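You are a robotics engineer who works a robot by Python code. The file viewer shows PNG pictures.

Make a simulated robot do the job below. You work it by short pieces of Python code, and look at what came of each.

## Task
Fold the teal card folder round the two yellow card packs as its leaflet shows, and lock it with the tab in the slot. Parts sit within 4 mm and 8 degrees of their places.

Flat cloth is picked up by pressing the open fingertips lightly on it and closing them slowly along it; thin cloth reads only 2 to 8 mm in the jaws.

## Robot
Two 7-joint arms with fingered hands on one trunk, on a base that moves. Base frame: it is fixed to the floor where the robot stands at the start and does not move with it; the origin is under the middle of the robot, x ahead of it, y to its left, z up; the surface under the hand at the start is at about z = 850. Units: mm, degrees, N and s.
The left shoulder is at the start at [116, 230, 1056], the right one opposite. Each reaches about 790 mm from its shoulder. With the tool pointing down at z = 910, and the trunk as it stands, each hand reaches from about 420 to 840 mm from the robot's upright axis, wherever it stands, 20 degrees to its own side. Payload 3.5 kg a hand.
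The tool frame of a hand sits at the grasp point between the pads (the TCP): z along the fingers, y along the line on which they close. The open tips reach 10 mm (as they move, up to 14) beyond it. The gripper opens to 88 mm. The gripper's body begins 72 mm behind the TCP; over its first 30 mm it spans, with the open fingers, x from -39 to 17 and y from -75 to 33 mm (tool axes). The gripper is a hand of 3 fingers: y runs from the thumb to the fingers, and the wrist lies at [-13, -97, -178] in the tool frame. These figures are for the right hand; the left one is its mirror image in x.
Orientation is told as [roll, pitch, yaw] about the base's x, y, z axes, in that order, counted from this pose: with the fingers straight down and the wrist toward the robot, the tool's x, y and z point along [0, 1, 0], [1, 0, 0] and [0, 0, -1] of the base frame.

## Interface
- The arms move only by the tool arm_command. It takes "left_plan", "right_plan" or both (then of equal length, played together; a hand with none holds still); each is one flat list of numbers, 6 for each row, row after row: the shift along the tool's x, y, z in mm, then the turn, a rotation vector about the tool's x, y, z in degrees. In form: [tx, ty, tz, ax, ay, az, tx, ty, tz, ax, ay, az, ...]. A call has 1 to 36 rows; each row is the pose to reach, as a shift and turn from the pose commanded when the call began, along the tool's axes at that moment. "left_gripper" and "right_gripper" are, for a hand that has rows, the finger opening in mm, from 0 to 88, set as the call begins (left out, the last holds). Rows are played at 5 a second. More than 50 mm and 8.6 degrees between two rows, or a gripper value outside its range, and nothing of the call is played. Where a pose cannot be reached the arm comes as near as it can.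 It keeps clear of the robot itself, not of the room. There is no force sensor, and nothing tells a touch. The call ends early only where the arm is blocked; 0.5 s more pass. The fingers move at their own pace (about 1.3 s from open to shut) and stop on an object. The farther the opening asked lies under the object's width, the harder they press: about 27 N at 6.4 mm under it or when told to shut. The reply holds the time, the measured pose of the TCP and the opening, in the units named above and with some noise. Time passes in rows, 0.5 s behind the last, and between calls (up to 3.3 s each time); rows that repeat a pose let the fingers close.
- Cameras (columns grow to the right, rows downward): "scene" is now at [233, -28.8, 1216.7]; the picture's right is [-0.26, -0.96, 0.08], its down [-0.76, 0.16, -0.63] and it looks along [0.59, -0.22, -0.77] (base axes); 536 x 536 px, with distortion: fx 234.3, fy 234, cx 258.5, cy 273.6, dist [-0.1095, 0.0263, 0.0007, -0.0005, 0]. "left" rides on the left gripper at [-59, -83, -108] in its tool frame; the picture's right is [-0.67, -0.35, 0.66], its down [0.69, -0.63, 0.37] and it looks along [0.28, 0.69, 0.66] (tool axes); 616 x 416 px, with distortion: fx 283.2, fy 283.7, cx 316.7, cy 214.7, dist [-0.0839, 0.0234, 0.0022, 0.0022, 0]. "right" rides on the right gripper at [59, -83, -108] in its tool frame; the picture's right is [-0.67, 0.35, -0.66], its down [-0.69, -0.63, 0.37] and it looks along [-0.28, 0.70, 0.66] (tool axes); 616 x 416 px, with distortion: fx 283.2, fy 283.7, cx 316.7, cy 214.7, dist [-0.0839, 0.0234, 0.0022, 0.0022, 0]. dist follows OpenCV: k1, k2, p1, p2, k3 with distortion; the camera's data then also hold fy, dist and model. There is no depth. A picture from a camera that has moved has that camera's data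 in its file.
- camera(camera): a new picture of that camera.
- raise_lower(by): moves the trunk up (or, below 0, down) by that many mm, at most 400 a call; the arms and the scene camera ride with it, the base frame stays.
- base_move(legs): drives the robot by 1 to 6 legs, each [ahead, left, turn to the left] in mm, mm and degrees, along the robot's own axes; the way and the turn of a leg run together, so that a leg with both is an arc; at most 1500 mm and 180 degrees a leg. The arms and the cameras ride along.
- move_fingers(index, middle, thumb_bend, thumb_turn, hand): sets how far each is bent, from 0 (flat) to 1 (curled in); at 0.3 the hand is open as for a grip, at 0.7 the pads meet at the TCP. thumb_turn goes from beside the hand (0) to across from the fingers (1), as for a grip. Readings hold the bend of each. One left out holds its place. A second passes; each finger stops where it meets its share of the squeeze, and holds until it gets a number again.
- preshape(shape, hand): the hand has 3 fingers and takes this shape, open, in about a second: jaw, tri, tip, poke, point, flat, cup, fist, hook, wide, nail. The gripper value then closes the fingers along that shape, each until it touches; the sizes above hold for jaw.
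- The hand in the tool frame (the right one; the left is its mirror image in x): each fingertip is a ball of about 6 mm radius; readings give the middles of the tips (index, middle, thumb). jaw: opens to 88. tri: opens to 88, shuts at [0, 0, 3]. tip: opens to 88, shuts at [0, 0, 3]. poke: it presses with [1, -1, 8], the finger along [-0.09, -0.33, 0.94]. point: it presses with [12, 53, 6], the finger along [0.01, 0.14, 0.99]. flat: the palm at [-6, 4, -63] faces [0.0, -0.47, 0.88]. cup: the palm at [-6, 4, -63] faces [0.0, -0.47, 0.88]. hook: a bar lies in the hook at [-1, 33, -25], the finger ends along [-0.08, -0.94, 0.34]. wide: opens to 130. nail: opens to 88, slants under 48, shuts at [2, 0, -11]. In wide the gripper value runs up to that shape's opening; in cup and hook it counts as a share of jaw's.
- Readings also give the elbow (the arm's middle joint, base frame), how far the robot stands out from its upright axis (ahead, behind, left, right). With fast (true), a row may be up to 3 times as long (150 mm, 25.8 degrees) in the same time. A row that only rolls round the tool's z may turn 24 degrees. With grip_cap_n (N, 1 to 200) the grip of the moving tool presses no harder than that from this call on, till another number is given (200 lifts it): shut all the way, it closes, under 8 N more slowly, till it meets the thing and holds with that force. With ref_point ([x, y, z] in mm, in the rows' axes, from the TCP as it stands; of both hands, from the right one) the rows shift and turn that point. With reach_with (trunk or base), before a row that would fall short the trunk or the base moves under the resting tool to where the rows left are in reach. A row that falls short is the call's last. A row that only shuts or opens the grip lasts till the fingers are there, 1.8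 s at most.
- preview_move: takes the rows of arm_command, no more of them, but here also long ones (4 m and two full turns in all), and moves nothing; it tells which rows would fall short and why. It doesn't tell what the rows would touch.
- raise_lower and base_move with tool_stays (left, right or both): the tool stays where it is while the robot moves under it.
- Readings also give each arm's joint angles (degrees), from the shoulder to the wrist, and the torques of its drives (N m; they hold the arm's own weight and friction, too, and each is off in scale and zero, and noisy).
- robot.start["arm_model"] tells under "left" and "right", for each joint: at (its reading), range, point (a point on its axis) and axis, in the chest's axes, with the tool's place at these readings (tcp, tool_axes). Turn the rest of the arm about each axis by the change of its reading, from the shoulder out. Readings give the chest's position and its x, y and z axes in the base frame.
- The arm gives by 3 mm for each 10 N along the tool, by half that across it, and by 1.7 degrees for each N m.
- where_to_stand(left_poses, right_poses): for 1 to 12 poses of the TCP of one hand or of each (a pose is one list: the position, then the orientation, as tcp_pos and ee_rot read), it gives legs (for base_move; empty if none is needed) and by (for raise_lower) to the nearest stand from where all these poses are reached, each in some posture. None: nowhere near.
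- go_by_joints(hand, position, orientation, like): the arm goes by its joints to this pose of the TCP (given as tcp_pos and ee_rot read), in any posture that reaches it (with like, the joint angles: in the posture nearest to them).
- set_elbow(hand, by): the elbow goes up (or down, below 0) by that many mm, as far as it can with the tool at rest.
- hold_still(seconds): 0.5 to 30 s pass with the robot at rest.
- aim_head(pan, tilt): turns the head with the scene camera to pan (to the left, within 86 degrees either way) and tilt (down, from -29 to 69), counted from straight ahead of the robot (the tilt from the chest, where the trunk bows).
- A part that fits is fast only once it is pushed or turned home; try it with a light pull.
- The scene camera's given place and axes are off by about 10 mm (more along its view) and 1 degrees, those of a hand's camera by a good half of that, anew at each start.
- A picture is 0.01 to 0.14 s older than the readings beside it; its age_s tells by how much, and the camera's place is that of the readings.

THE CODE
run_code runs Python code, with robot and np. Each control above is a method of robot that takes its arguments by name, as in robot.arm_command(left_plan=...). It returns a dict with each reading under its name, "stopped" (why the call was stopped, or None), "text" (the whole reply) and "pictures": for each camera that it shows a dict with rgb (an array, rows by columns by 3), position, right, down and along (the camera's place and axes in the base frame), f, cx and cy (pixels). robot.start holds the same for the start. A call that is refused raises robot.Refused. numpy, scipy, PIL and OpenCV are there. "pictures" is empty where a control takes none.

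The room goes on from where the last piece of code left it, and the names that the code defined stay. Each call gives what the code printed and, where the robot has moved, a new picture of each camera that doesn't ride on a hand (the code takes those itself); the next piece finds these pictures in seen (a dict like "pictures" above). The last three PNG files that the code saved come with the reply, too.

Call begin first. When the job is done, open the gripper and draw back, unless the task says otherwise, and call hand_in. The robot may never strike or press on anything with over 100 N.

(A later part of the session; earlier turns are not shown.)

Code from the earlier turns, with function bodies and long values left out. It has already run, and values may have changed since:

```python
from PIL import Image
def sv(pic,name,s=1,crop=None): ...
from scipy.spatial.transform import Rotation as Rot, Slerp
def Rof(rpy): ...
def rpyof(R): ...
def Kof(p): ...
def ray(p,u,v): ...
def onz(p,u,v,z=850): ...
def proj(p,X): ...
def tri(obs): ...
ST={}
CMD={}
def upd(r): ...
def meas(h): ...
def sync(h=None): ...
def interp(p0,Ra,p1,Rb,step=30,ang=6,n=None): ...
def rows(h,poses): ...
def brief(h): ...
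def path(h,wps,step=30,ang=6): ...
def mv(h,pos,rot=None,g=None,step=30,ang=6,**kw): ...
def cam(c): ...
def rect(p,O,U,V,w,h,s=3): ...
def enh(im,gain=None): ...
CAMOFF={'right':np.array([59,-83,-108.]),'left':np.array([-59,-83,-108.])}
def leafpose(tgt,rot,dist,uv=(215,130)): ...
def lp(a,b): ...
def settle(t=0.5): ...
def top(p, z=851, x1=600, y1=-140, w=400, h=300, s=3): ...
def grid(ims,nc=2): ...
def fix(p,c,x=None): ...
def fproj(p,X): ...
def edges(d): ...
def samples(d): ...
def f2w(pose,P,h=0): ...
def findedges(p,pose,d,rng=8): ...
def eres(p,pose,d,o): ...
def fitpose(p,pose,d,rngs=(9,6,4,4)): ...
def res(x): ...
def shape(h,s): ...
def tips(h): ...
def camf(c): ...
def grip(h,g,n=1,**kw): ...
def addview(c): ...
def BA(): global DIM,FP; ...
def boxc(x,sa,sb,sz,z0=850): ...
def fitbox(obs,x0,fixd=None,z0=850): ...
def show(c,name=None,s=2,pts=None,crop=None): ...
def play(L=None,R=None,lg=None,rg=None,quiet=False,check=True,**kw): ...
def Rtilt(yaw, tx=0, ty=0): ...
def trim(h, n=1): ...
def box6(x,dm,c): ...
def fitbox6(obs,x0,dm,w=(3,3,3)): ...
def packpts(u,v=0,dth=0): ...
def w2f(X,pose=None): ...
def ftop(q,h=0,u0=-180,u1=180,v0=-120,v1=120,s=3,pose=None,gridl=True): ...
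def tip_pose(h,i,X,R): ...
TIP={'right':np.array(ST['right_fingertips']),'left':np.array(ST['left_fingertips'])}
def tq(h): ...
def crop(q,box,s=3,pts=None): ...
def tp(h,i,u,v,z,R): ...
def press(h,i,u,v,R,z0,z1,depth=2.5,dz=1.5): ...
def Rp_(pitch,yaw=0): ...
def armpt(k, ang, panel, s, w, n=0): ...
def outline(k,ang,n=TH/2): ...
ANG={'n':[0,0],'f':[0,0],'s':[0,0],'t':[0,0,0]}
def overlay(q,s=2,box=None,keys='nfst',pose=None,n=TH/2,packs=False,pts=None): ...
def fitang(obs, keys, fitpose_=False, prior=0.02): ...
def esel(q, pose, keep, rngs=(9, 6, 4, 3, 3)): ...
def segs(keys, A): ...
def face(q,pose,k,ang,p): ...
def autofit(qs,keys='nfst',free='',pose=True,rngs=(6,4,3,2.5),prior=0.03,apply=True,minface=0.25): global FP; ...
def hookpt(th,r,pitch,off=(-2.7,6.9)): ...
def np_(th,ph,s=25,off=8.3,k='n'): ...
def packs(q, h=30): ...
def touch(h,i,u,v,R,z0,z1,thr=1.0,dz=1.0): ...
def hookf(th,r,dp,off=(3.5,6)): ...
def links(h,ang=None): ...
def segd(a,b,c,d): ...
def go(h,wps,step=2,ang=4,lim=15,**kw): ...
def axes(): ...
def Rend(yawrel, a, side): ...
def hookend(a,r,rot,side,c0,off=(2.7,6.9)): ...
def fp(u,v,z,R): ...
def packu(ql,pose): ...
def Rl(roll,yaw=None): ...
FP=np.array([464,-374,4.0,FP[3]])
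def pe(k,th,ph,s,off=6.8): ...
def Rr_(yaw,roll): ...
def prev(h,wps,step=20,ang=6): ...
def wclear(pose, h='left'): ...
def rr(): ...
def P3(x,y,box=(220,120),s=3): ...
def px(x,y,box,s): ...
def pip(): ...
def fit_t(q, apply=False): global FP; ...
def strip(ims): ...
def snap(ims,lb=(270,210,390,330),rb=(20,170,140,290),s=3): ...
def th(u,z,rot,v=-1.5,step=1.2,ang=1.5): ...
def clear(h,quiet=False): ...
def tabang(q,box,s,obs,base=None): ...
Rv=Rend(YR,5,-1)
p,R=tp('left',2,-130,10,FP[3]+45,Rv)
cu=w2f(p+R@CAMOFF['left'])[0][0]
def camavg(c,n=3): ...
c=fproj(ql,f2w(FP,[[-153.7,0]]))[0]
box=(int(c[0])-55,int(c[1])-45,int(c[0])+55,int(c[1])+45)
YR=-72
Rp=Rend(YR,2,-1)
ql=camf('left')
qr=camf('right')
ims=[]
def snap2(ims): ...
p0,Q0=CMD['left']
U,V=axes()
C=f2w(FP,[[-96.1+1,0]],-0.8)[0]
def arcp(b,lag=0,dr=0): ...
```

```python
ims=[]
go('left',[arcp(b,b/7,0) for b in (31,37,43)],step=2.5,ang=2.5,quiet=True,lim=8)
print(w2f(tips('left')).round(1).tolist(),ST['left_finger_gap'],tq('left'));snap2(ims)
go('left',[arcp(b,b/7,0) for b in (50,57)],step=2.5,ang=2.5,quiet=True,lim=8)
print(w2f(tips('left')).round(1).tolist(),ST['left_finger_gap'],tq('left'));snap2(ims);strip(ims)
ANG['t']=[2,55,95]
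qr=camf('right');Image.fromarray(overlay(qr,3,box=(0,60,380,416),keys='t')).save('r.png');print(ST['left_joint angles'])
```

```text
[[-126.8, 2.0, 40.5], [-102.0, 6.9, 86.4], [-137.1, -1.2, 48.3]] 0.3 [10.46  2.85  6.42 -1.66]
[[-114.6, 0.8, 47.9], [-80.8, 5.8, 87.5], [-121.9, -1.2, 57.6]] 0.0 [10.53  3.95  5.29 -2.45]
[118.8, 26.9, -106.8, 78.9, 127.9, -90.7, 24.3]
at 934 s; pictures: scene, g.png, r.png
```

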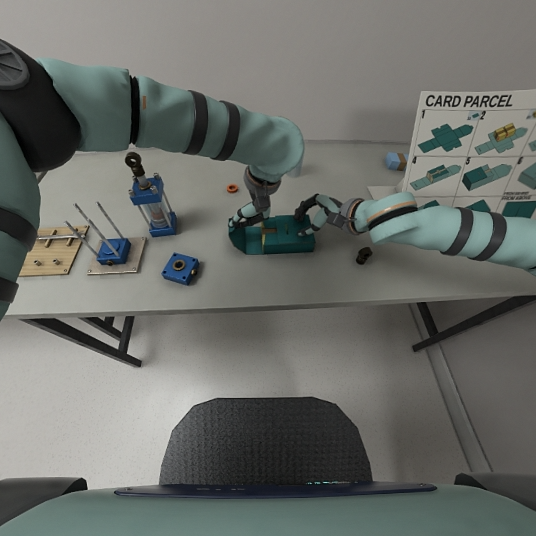

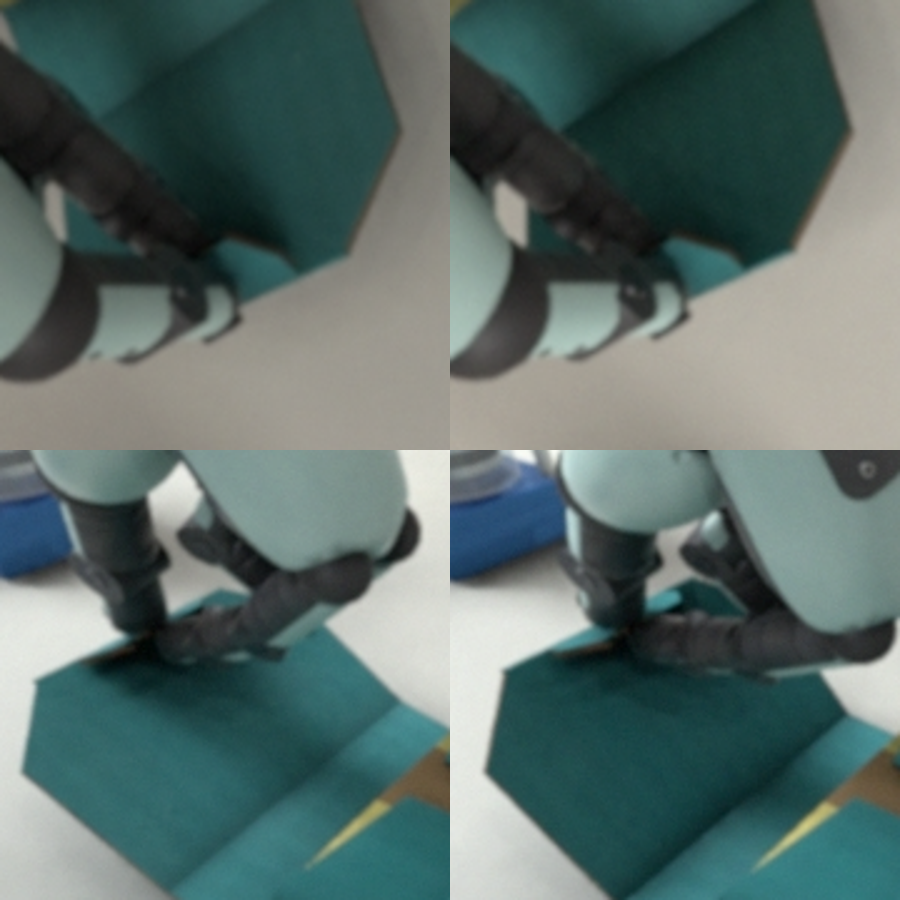

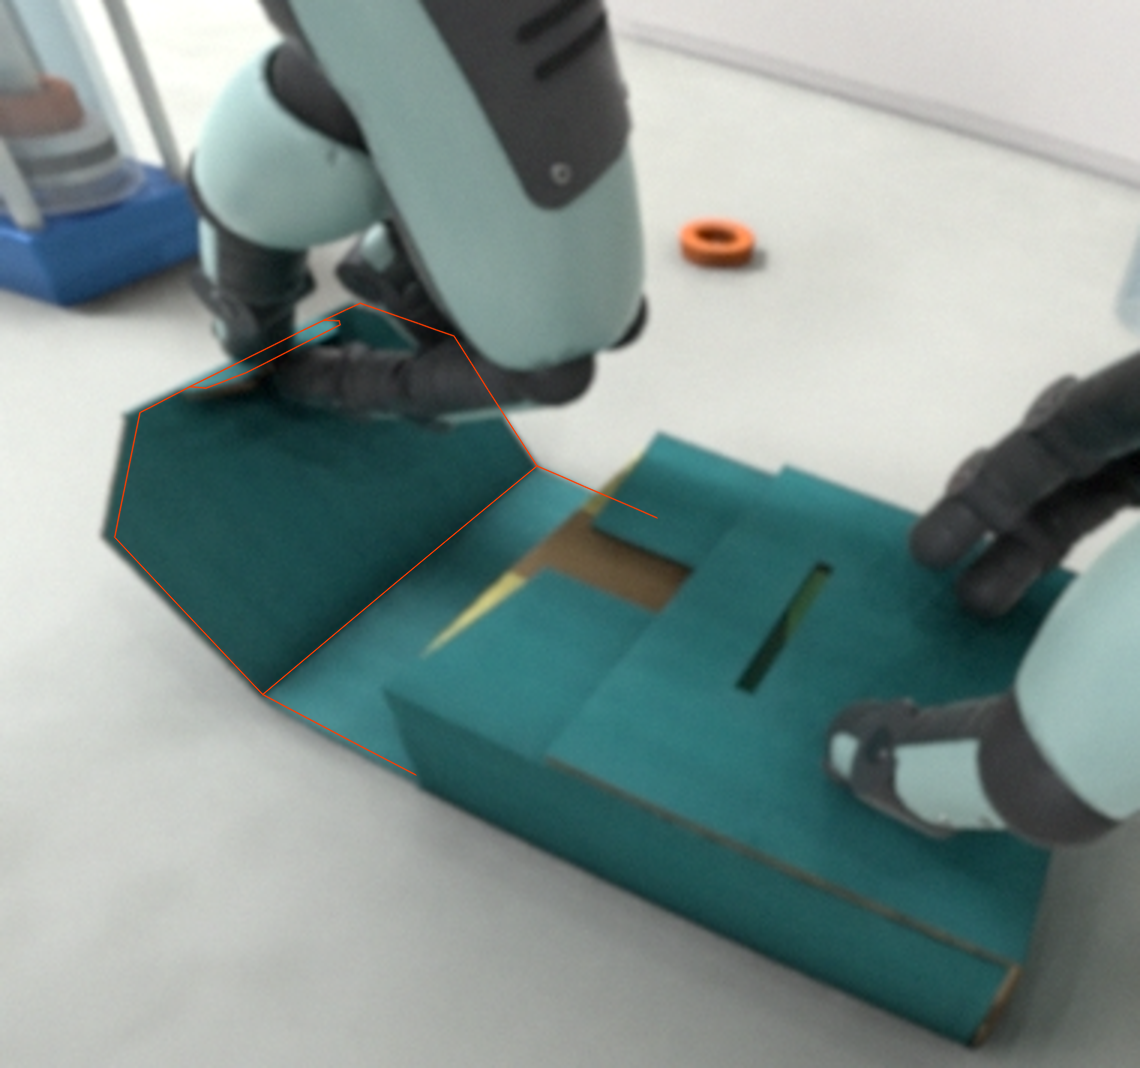

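```python
go('left',[arcp(b,b/7,0) for b in (50,43,37,32)],step=3,ang=3,quiet=True,lim=8)
play(L=[CMD['left']]*4,lg=24,quiet=True)
p,R=CMD['left']
go('left',[(p+R@[0,0,-18],R),(p+R@[0,0,-22]+[0,0,25],R)],step=5,quiet=True)
go('left',[fp(-150,0,FP[3]+95,Rof([-10,0,-35]))],step=10,ang=6,quiet=True)
shape('left','jaw');play(L=[CMD['left']]*6,lg=20,quiet=True,grip_cap_n=12)
TIP['left']=np.array(ST['left_fingertips']);print(TIP['left'],ST['left_bend'])
U,V=axes()
Rq=Rot.from_rotvec(U*np.radians(8.5)).as_matrix()@Rl(-35)
print((TIP['left']@Rq.T).round(1))
go('left',[fp(-165,0,FP[3]+75,Rq)],step=10,ang=6,quiet=True);trim('left');clear('left');print(ST['left_joint angles'])
ANG['t']=[0,30,93]
ql=camf('left');qr=camf('right')
autofit([ql,qr],'tn','t',pose=False)
Image.fromarray(overlay(ql,2,keys='tn')).save('l.png');Image.fromarray(overlay(qr,3,box=(0,60,380,416),keys='ts')).save('r.png')
```

```text
left jaw [[-4.7, 46.3, 2.2], [8.5, 43.4, 2.5], [-0.2, -49.3, 0.6]] [0.32, 0.36, 0.36, 0.98] 78.1
[[ -5.2  16.6   3.9]
 [  8.9  15.7   3.2]
 [ -0.5 -17.4   2.5]] [0.61, 0.61, 0.6, 1.0]
[[ 16.8  -5.5   2.2]
 [ 16.3   6.4  -5.3]
 [-16.8  -2.8  -4.3]]
trim left: pos [ 452.3 -214.9  925.8] rot [-35.3  -8.4   3.3] err [-0.8  -1.73 -0.11] ang 0.3 gap 20.9
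left elbow [ 209.  146. 1121.] clear [(35, 'hand', 'cyl'), (58, 'hand', 'eye'), (68, 'wrist', 'cyl')]
[82.6, 73.9, -79.8, 126.2, 42.4, -48.2, 128.0]
{'t': array([-0.7, 27.5, 89.5])} [ 462.6  -377.9     3.3   850.91] rms 0.71 {'t0': 22, 't1': 38, 'n1': 8, 't2': 4}
at 952 s; pictures: scene, l.png, r.png
```

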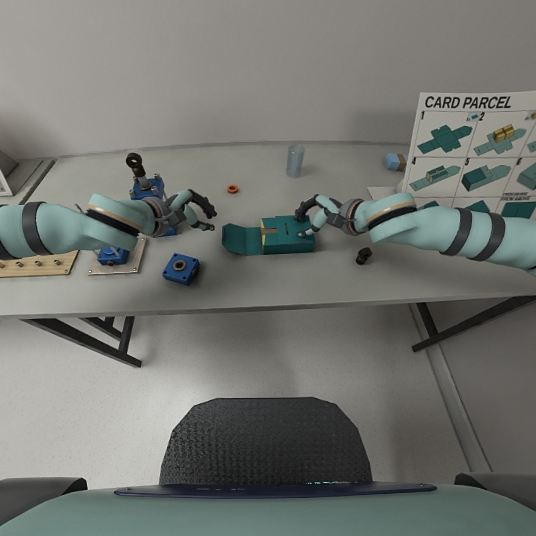

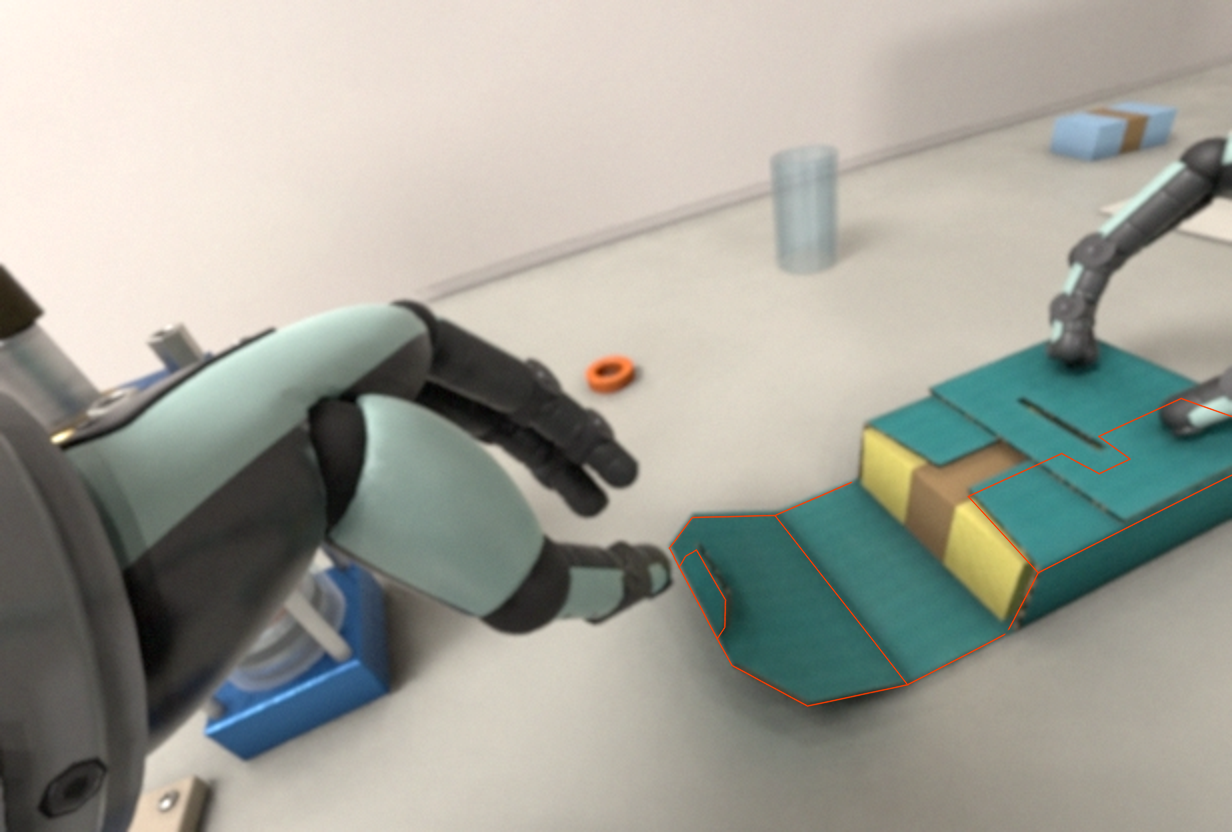

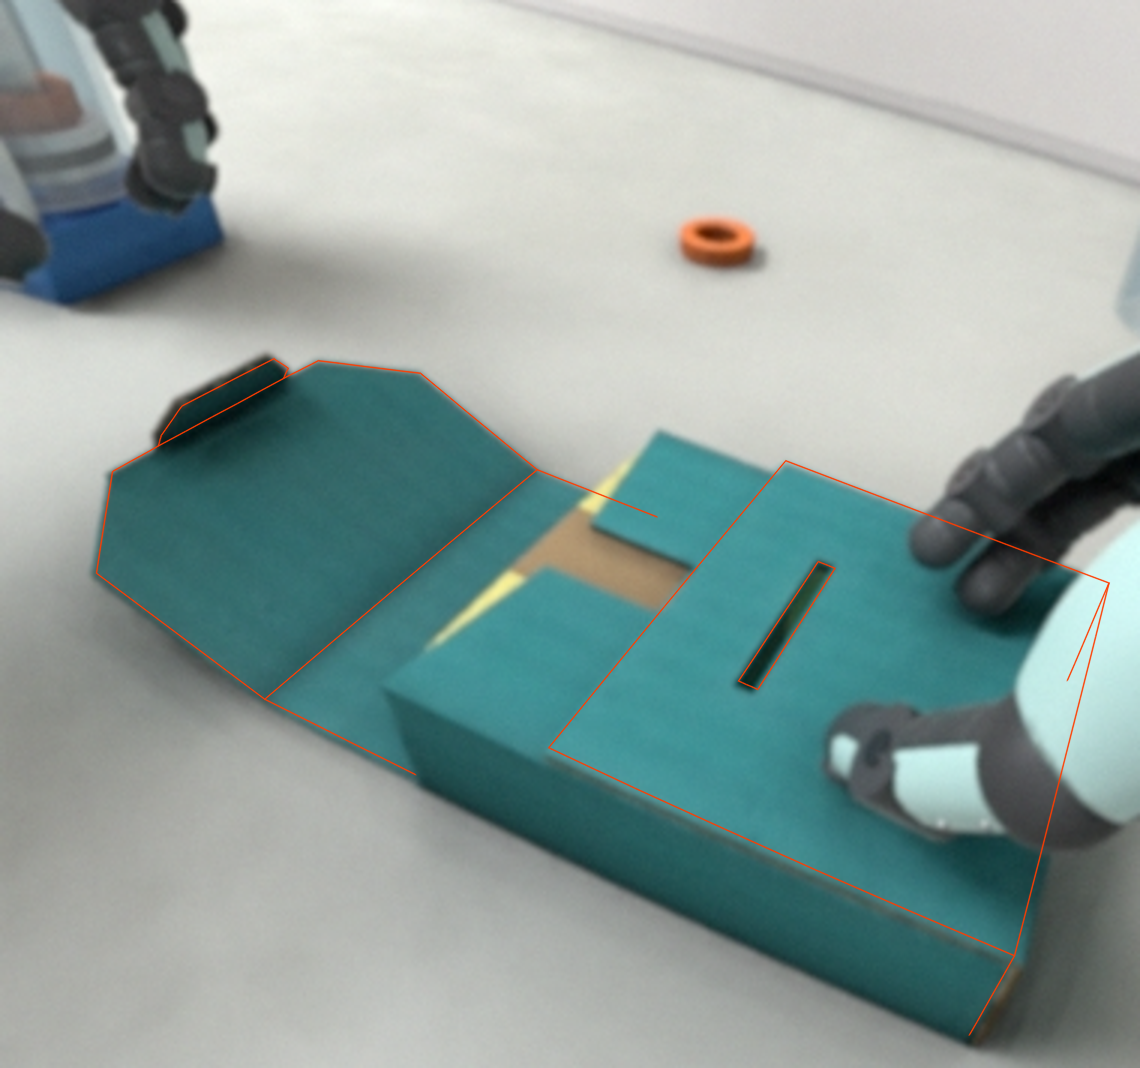

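```python
def lt(u,z,v=-17,step=4,R=None,pr=True):
    go('left',[tp('left',2,u,v,FP[3]+z,Rq if R is None else R)],step=step,ang=3,quiet=True,lim=12)
    if pr: print((round(u,1),round(z,1)),w2f(tips('left')).round(1).tolist(),tq('left'))
print(wclear(tp('left',2,-160,-17,FP[3]+12,Rq)))
lt(-161,38,step=8);clear('left')
lt(-160,12,step=6);clear('left')
lt(-146,12)
ims=[];snap2(ims)
for a in [(4,33,48),(15,40,48),(35,45,47)]:
    u,z=pe('t',*a,9);lt(u,z-FP[3])
ANG['t']=[35,47,92]
ql=camf('left');qr=camf('right')
Image.fromarray(overlay(ql,1.5,keys='t')).save('l.png');Image.fromarray(overlay(qr,2.5,box=(0,30,380,416),keys='ts')).save('r.png')
```

```text
([(29, 'hand', 'cyl'), (43, 'fore', 'rod2'), (53, 'wrist', 'cyl')], array([ 352., -209.,  976.]))
(-161, 38) [[-153.9, 18.6, 43.9], [-165.9, 18.8, 36.2], [-158.6, -14.8, 37.3]] [7.45 4.81 6.22 1.37]
left elbow [ 215.  139. 1101.] clear [(29, 'hand', 'cyl'), (52, 'fore', 'rod2'), (56, 'wrist', 'cyl')]
(-160, 12) [[-153.7, 16.2, 17.8], [-165.6, 16.4, 10.2], [-158.3, -17.2, 11.3]] [7.55 5.51 6.24 2.47]
left elbow [ 215.  138. 1080.] clear [(30, 'hand', 'cyl'), (44, 'fore', 'rod2'), (54, 'wrist', 'cyl')]
(-146, 12) [[-138.8, 16.7, 19.0], [-150.7, 16.9, 11.3], [-143.5, -16.7, 12.4]] [7.71 5.61 6.3  2.85]
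(np.float64(-139.8), np.float64(23.5)) [[-131.8, 16.7, 30.7], [-143.7, 16.9, 23.1], [-136.5, -16.7, 24.2]] [8.24 5.37 6.44 2.25]
(np.float64(-129.7), np.float64(43.1)) [[-123.0, 13.9, 48.3], [-134.9, 14.1, 40.6], [-127.6, -19.5, 41.7]] [7.98 4.32 6.32 1.9 ]
(np.float64(-106.3), np.float64(65.6)) [[-99.8, 18.0, 72.1], [-111.7, 18.2, 64.4], [-104.4, -15.4, 65.5]] [8.18 4.79 6.54 1.21]
at 961 s; pictures: scene, l.png, r.png
```

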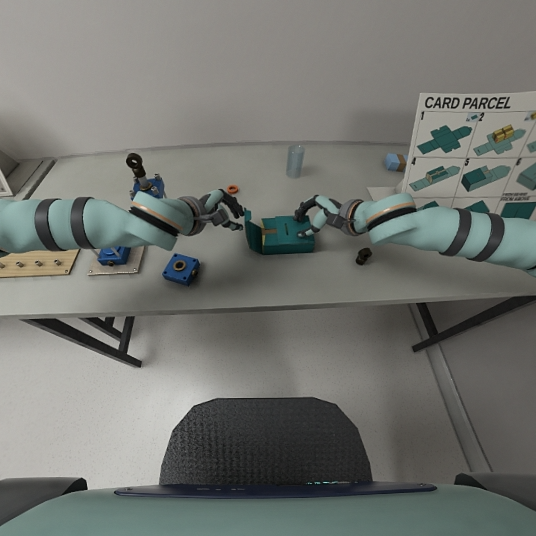

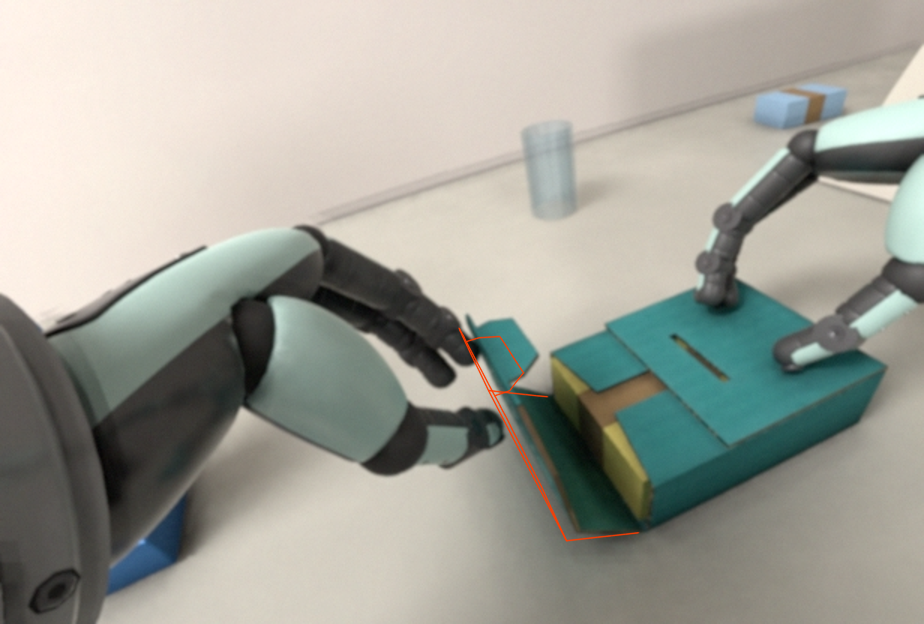

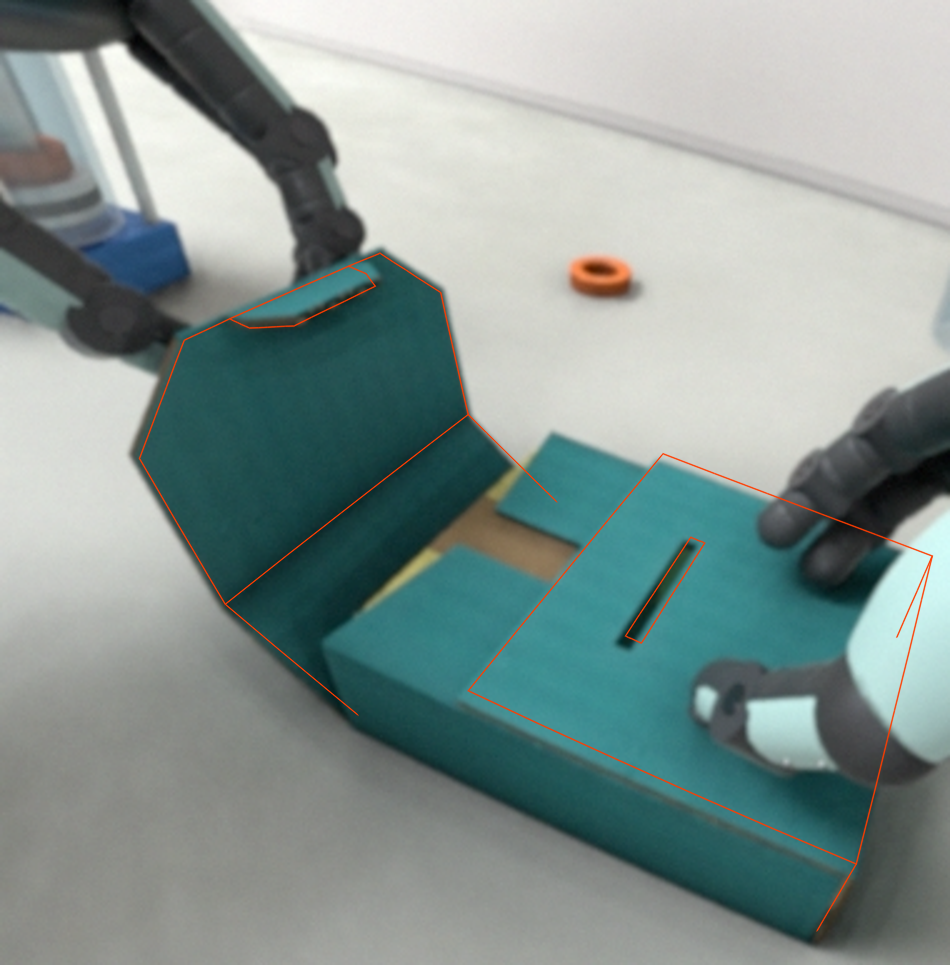

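```python
for a in [(57,46,45),(76,48,44),(90,52,43.5)]:
    u,z=pe('t',*a,9.5);lt(u,z-FP[3],step=3.5)
ANG['t']=[90,53,92]
ql=camf('left');qr=camf('right')
Image.fromarray(overlay(ql,2.5,box=(220,120,616,400),keys='ts')).save('l.png');Image.fromarray(overlay(qr,3,box=(60,90,380,416),keys='ts')).save('r.png')
print(w2f(tips('right')).round(1).tolist(),tq('right'))
```

```text
(np.float64(-77.9), np.float64(77.0)) [[-71.0, 16.9, 84.0], [-82.7, 17.9, 76.0], [-75.4, -15.7, 77.1]] [8.69 3.67 6.61 1.63]
(np.float64(-50.6), np.float64(77.8)) [[-43.3, 15.8, 84.7], [-54.9, 16.8, 76.7], [-47.0, -16.6, 77.0]] [8.69 3.43 6.38 0.85]
(np.float64(-29.7), np.float64(71.4)) [[-23.1, 16.4, 77.3], [-34.7, 17.4, 69.3], [-26.9, -16.0, 69.6]] [8.72 3.39 6.55 1.1 ]
[[20.1, 16.6, 51.3], [31.7, 17.9, 44.1], [23.7, -23.6, 43.8]] [ 6.74  5.08  0.98 -0.5 ]
at 967 s; pictures: scene, l.png, r.png
```

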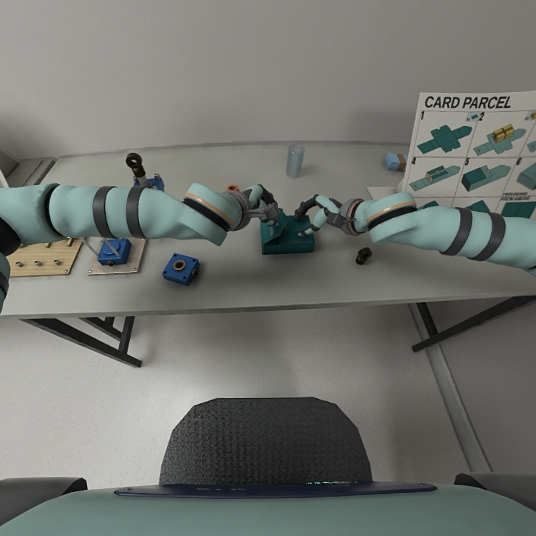

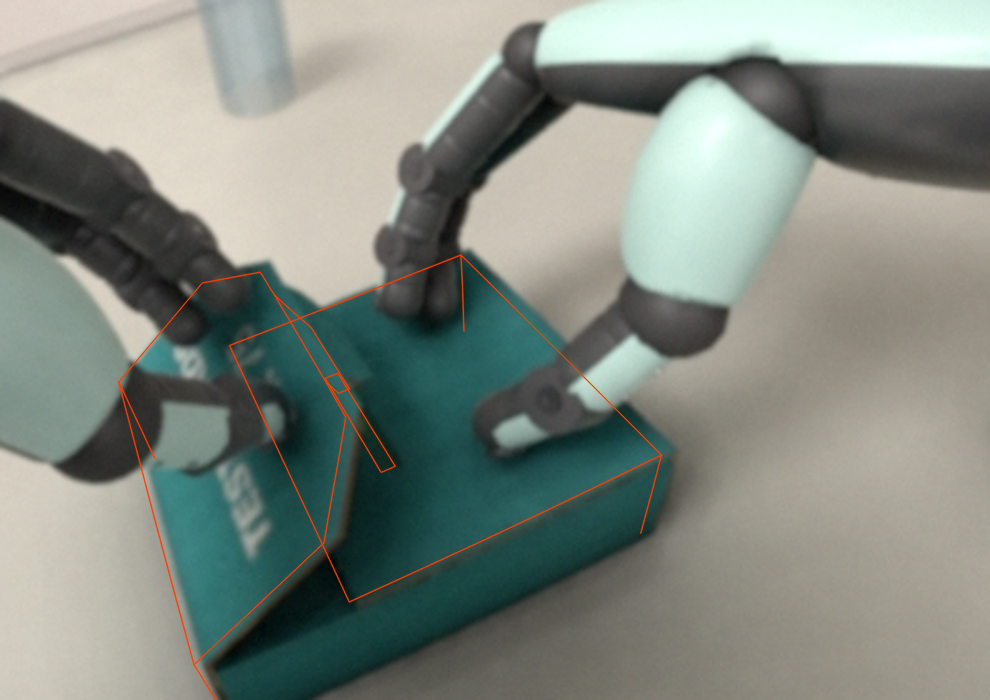

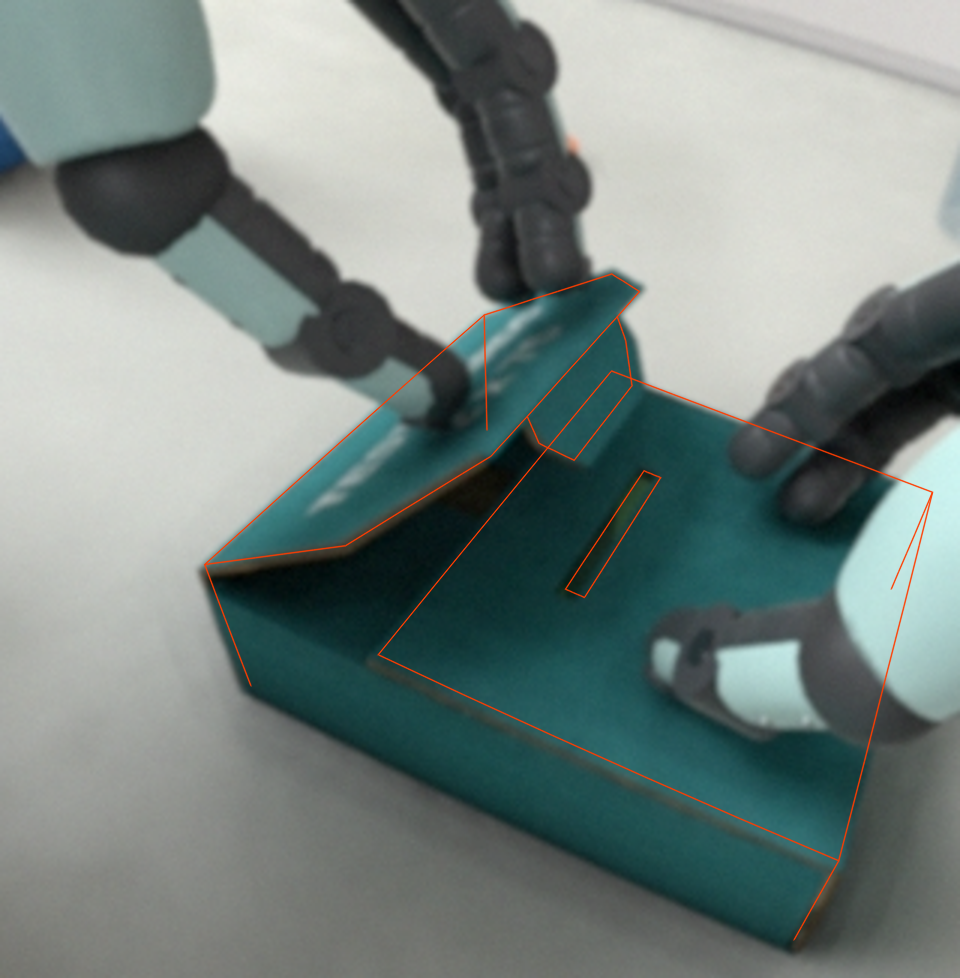

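```python
for a in [(91,62,43),(91,71,42.5)]:
    u,z=pe('t',*a,9);lt(u,z-FP[3],step=2)
ANG['t']=[91,73,92]
ql=camavg('left',2);qr=camavg('right',2)
Image.fromarray(np.hstack([overlay(qr,7,box=(210,200,320,320),keys=''),overlay(qr,7,box=(210,200,320,320),keys='ts')])).save('r.png')
Image.fromarray(np.hstack([overlay(ql,7,box=(290,200,400,320),keys=''),overlay(ql,7,box=(290,200,400,320),keys='ts')])).save('l.png')
```

```text
(np.float64(-23.2), np.float64(64.6)) [[-16.0, 14.7, 70.8], [-27.6, 15.6, 62.8], [-20.4, -16.6, 65.0]] [8.64 3.27 6.13 1.65]
(np.float64(-19.8), np.float64(58.8)) [[-13.1, 15.8, 65.4], [-24.8, 16.8, 57.5], [-18.9, -16.3, 58.2]] [8.9  3.58 6.36 1.61]
at 970 s; pictures: scene, r.png, l.png
```

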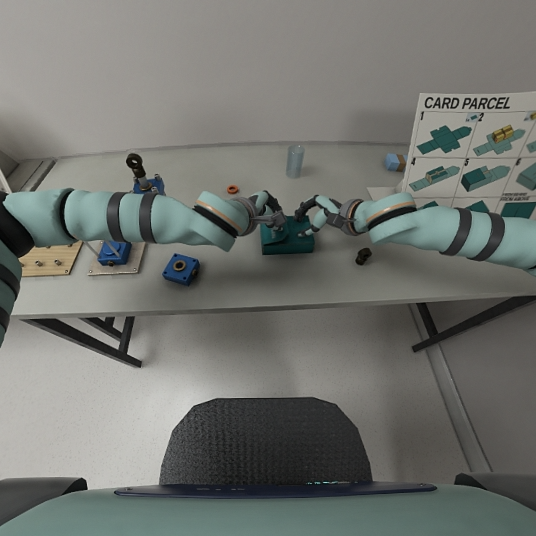

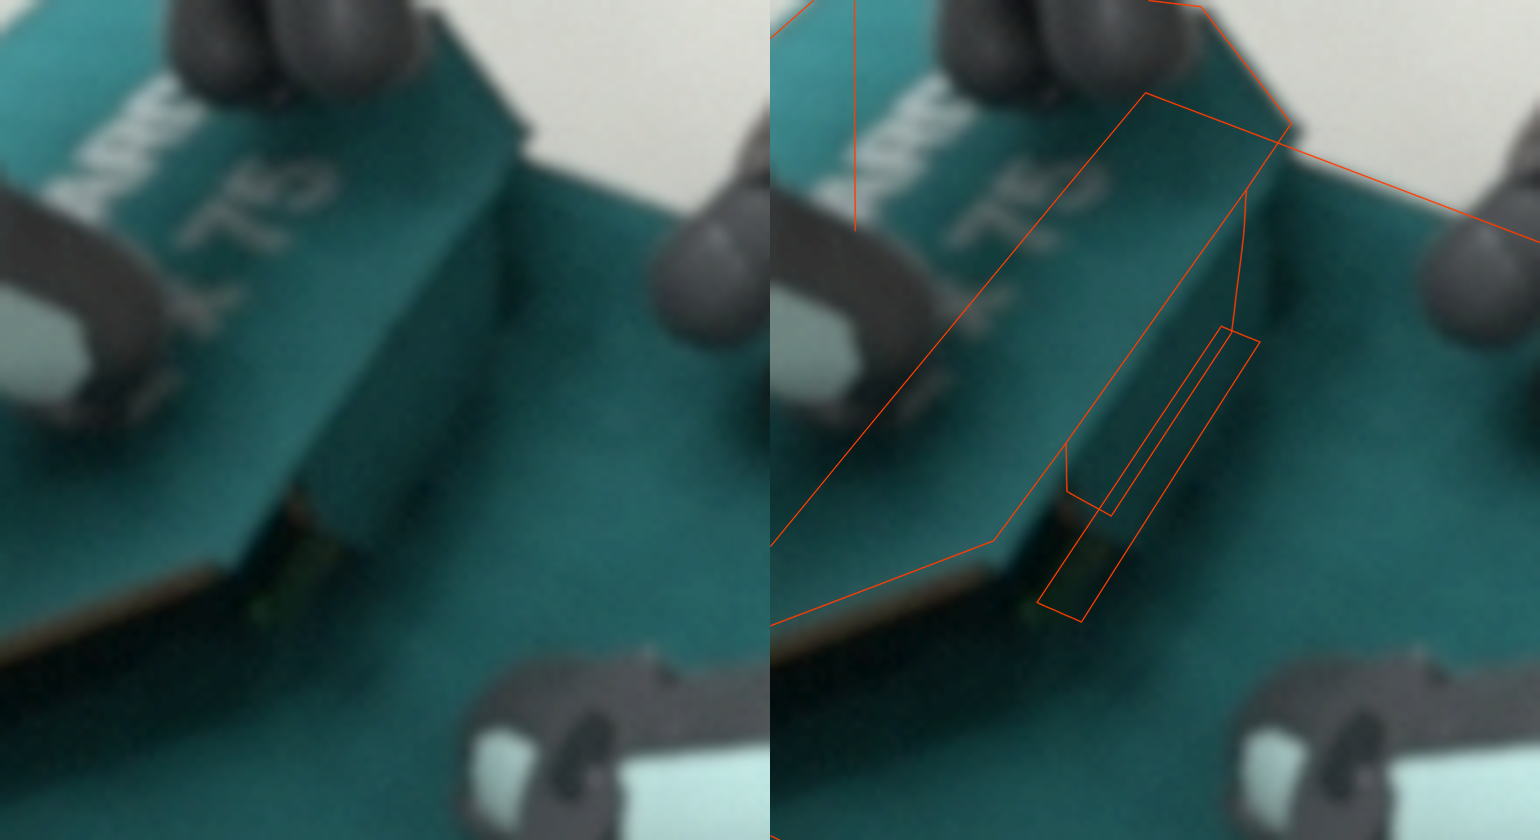

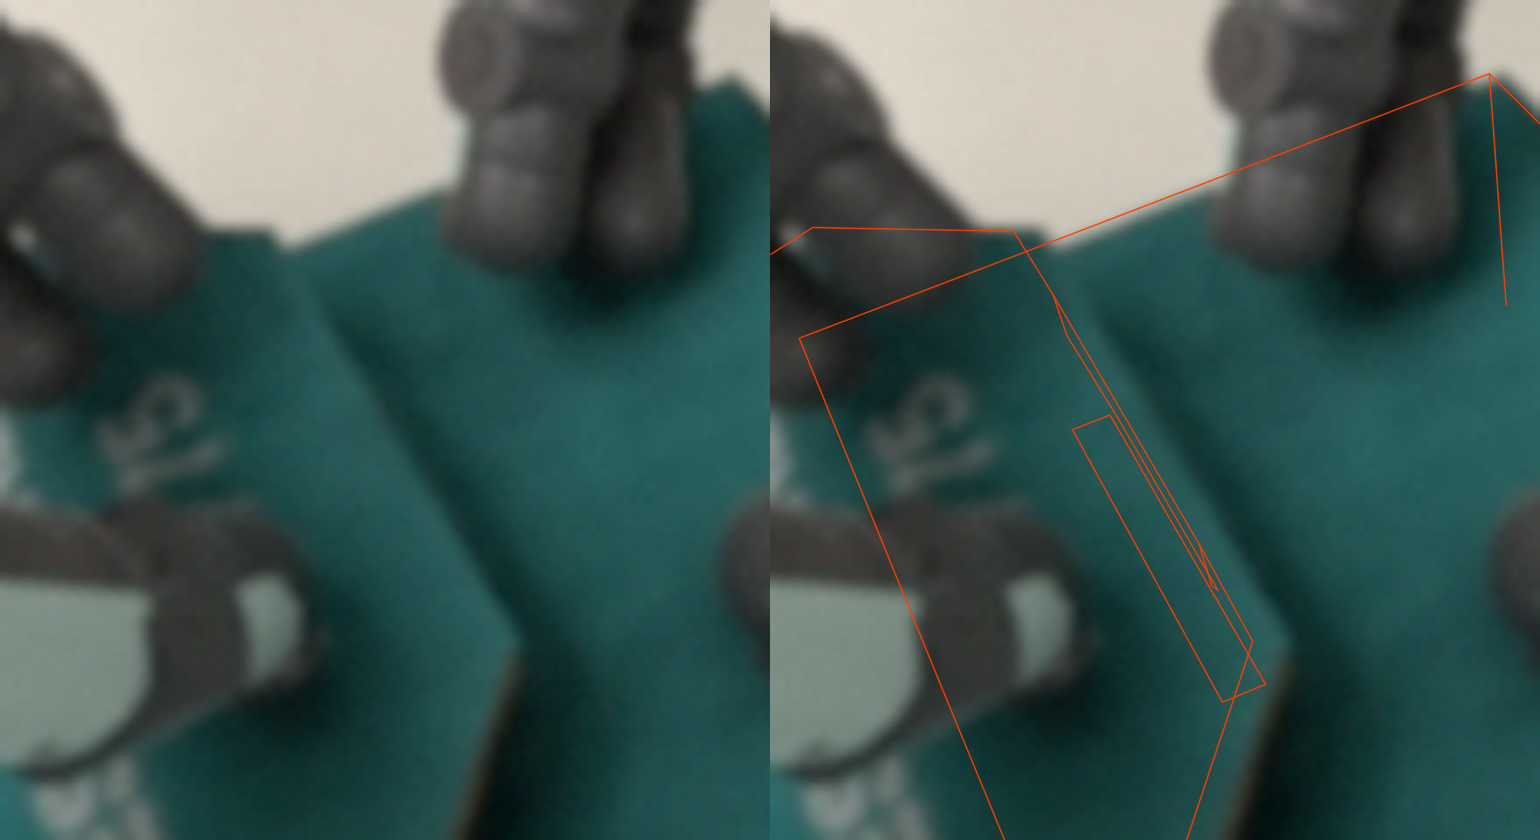

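```python
def dark(q,box,s,hi=75,g=0.75):
    im=q['rgb'][box[1]:box[3],box[0]:box[2]].astype(float)
    im=np.clip(im/np.array([hi*0.55,hi,hi]),0,1)**g*255
    return np.array(Image.fromarray(im.astype(np.uint8)).resize(((box[2]-box[0])*s,(box[3]-box[1])*s),Image.BICUBIC))
def camavgf(c,n=4):
    qs=[camf(c) for _ in range(n)];q=dict(qs[0]);q['rgb']=np.mean([x['rgb'] for x in qs],0)
    q['position']=np.mean([x['position'] for x in qs],0);return q
qr=camavgf('right',5);print(w2f(qr['position']),qr['rgb'][250:300,240:280].mean((0,1)))
BX=(225,210,305,305)
Image.fromarray(dark(qr,BX,11)).save('r.png')
```

```text
[[  38.81 -101.08  162.69]] [ 7.86 26.38 26.63]
at 970 s; pictures: r.png
```

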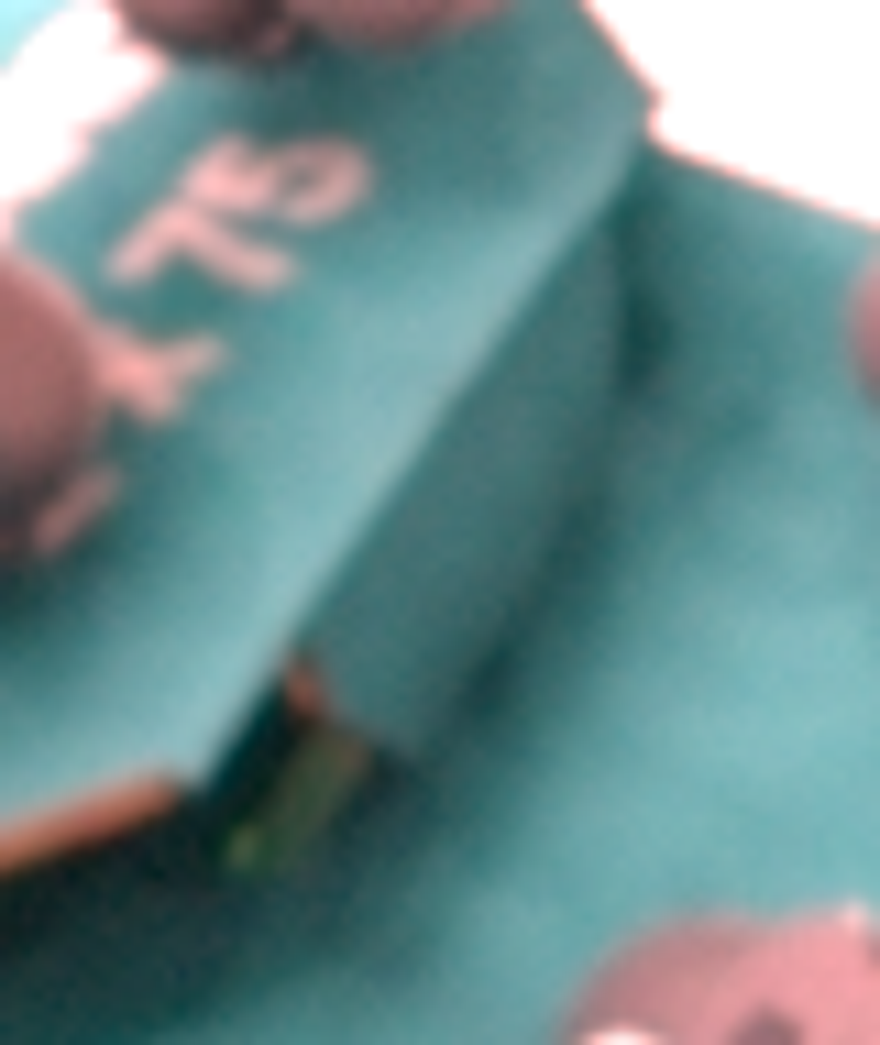

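```python
def onplane(q,uv,axis,val):
    o,d=ray(q,*uv);a=w2f(o)[0];b=w2f(o+d)[0]-a;t=(val-a[axis])/b[axis];return a+t*b
for nm,uv in [('slot-',(222,862)),('slot+',(287,885)),('slot+ edge',(370,760))]:
    print(nm,onplane(qr,px(*uv,BX,11),2,36.5).round(1))
for dv in (0,-1.5,-3):
    print(dv,'tab corner',onplane(qr,px(412,762,BX,11),1,-11+dv).round(1),'shoulder',onplane(qr,px(200,785,BX,11),1,-25.3+dv).round(1),'root',onplane(qr,px(295,650,BX,11),1,-15.5+dv).round(1))
print([np.round(l,1).tolist() for l in outline('s',[90,90],-0.9)][-2:])
```

```text
slot- [ -2.7 -20.2  36.5]
slot+ [  0.7 -19.9  36.5]
slot+ edge [  0.8 -11.6  36.5]
0 tab corner [  2.7 -11.   36.8] shoulder [ -1.3 -25.3  49.3] root [ -1.8 -15.5  47.6]
-1.5 tab corner [  3.3 -12.5  38.9] shoulder [ -0.5 -26.8  51.5] root [ -1.1 -17.   49.6]
-3 tab corner [  3.9 -14.   41. ] shoulder [  0.3 -28.3  53.8] root [ -0.4 -18.5  51.6]
[[[58.1, -41.9, 34.1], [58.1, 41.9, 34.1]], [[1.6, -16.7, 35.0], [-2.2, -16.7, 35.0], [-2.2, 16.7, 35.0], [1.6, 16.7, 35.0], [1.6, -16.7, 35.0]]]
at 970 s; pictures: none, as the robot has not moved
```

```python
lt(-23.8,58.3,step=1)
qr=camavgf('right',5)
Image.fromarray(dark(qr,BX,11)).save('r.png')
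```

```text
(-23.8, 58.3) [[-17.2, 15.6, 66.7], [-28.8, 17.6, 58.8], [-21.1, -14.7, 58.6]] [8.72 4.06 6.21 1.49]
at 971 s; pictures: scene, r.png
```

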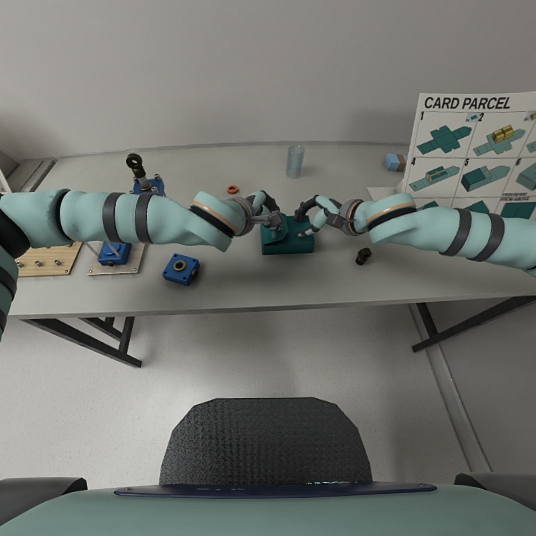

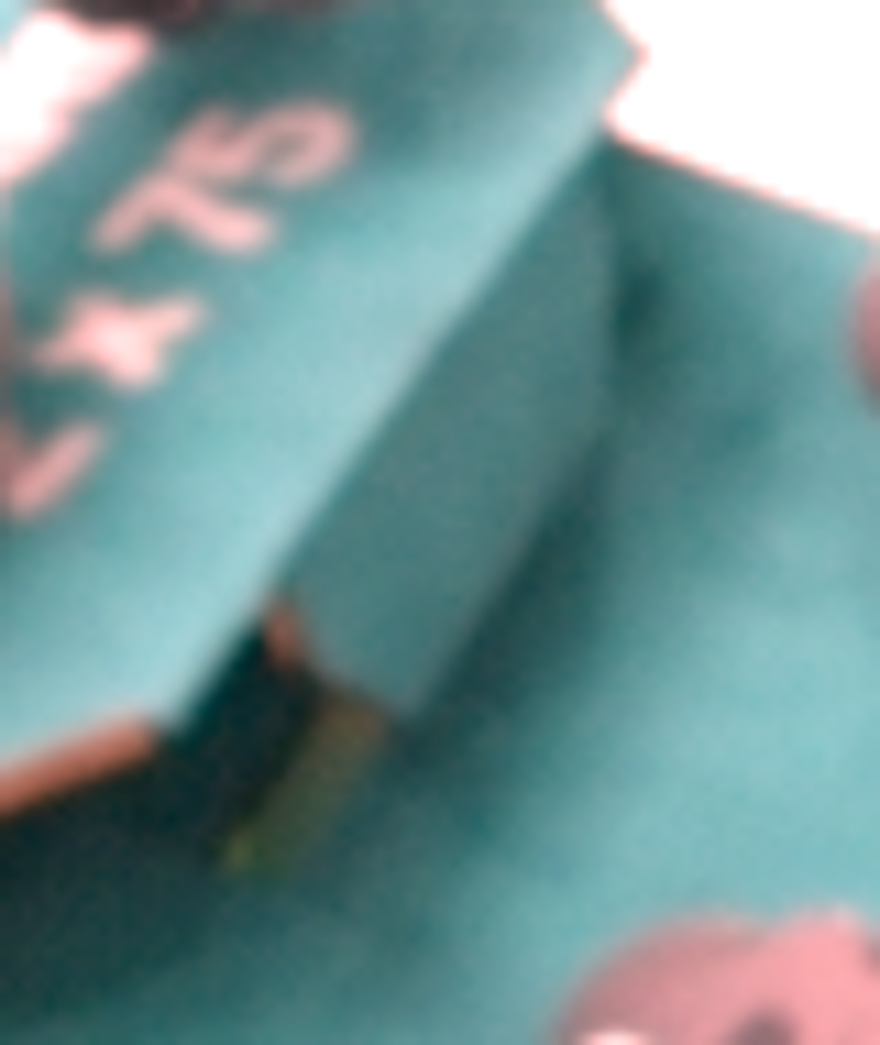

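```python
def rep(q,tab,sh,slot=(287,885),dv=-3.3):
    s0=onplane(q,px(*slot,BX,11),2,36.5);dv=s0[1]+16.7
    T=onplane(q,px(*tab,BX,11),1,-11+dv);S=onplane(q,px(*sh,BX,11),1,-25.3+dv)
    print('slot+ edge u',s0[0].round(1),'dv',round(dv,1),'| tab outer tip rel',(T[0]-s0[0]).round(1),'z',T[2].round(1),'| lid end rel',(S[0]-s0[0]).round(1),'z',S[2].round(1))
rep(qr,(412,762),(200,785));rep(qr,(410,718),(172,735))
ql=camavg('left',2)
ANG['t']=[92,70,89]
Image.fromarray(overlay(ql,3.5,box=(220,170,500,416),keys='ts')).save('l.png')
qr2=camavg('right',2);Image.fromarray(overlay(qr2,5,box=(100,180,320,380),keys='tn')).save('r.png')
```

```text
slot+ edge u 1.5 dv -2.1 | tab outer tip rel 3.4 z 41.3 | lid end rel -0.2 z 54.0
slot+ edge u 1.5 dv -2.1 | tab outer tip rel 3.0 z 44.4 | lid end rel -1.6 z 56.5
at 971 s; pictures: l.png, r.png
```

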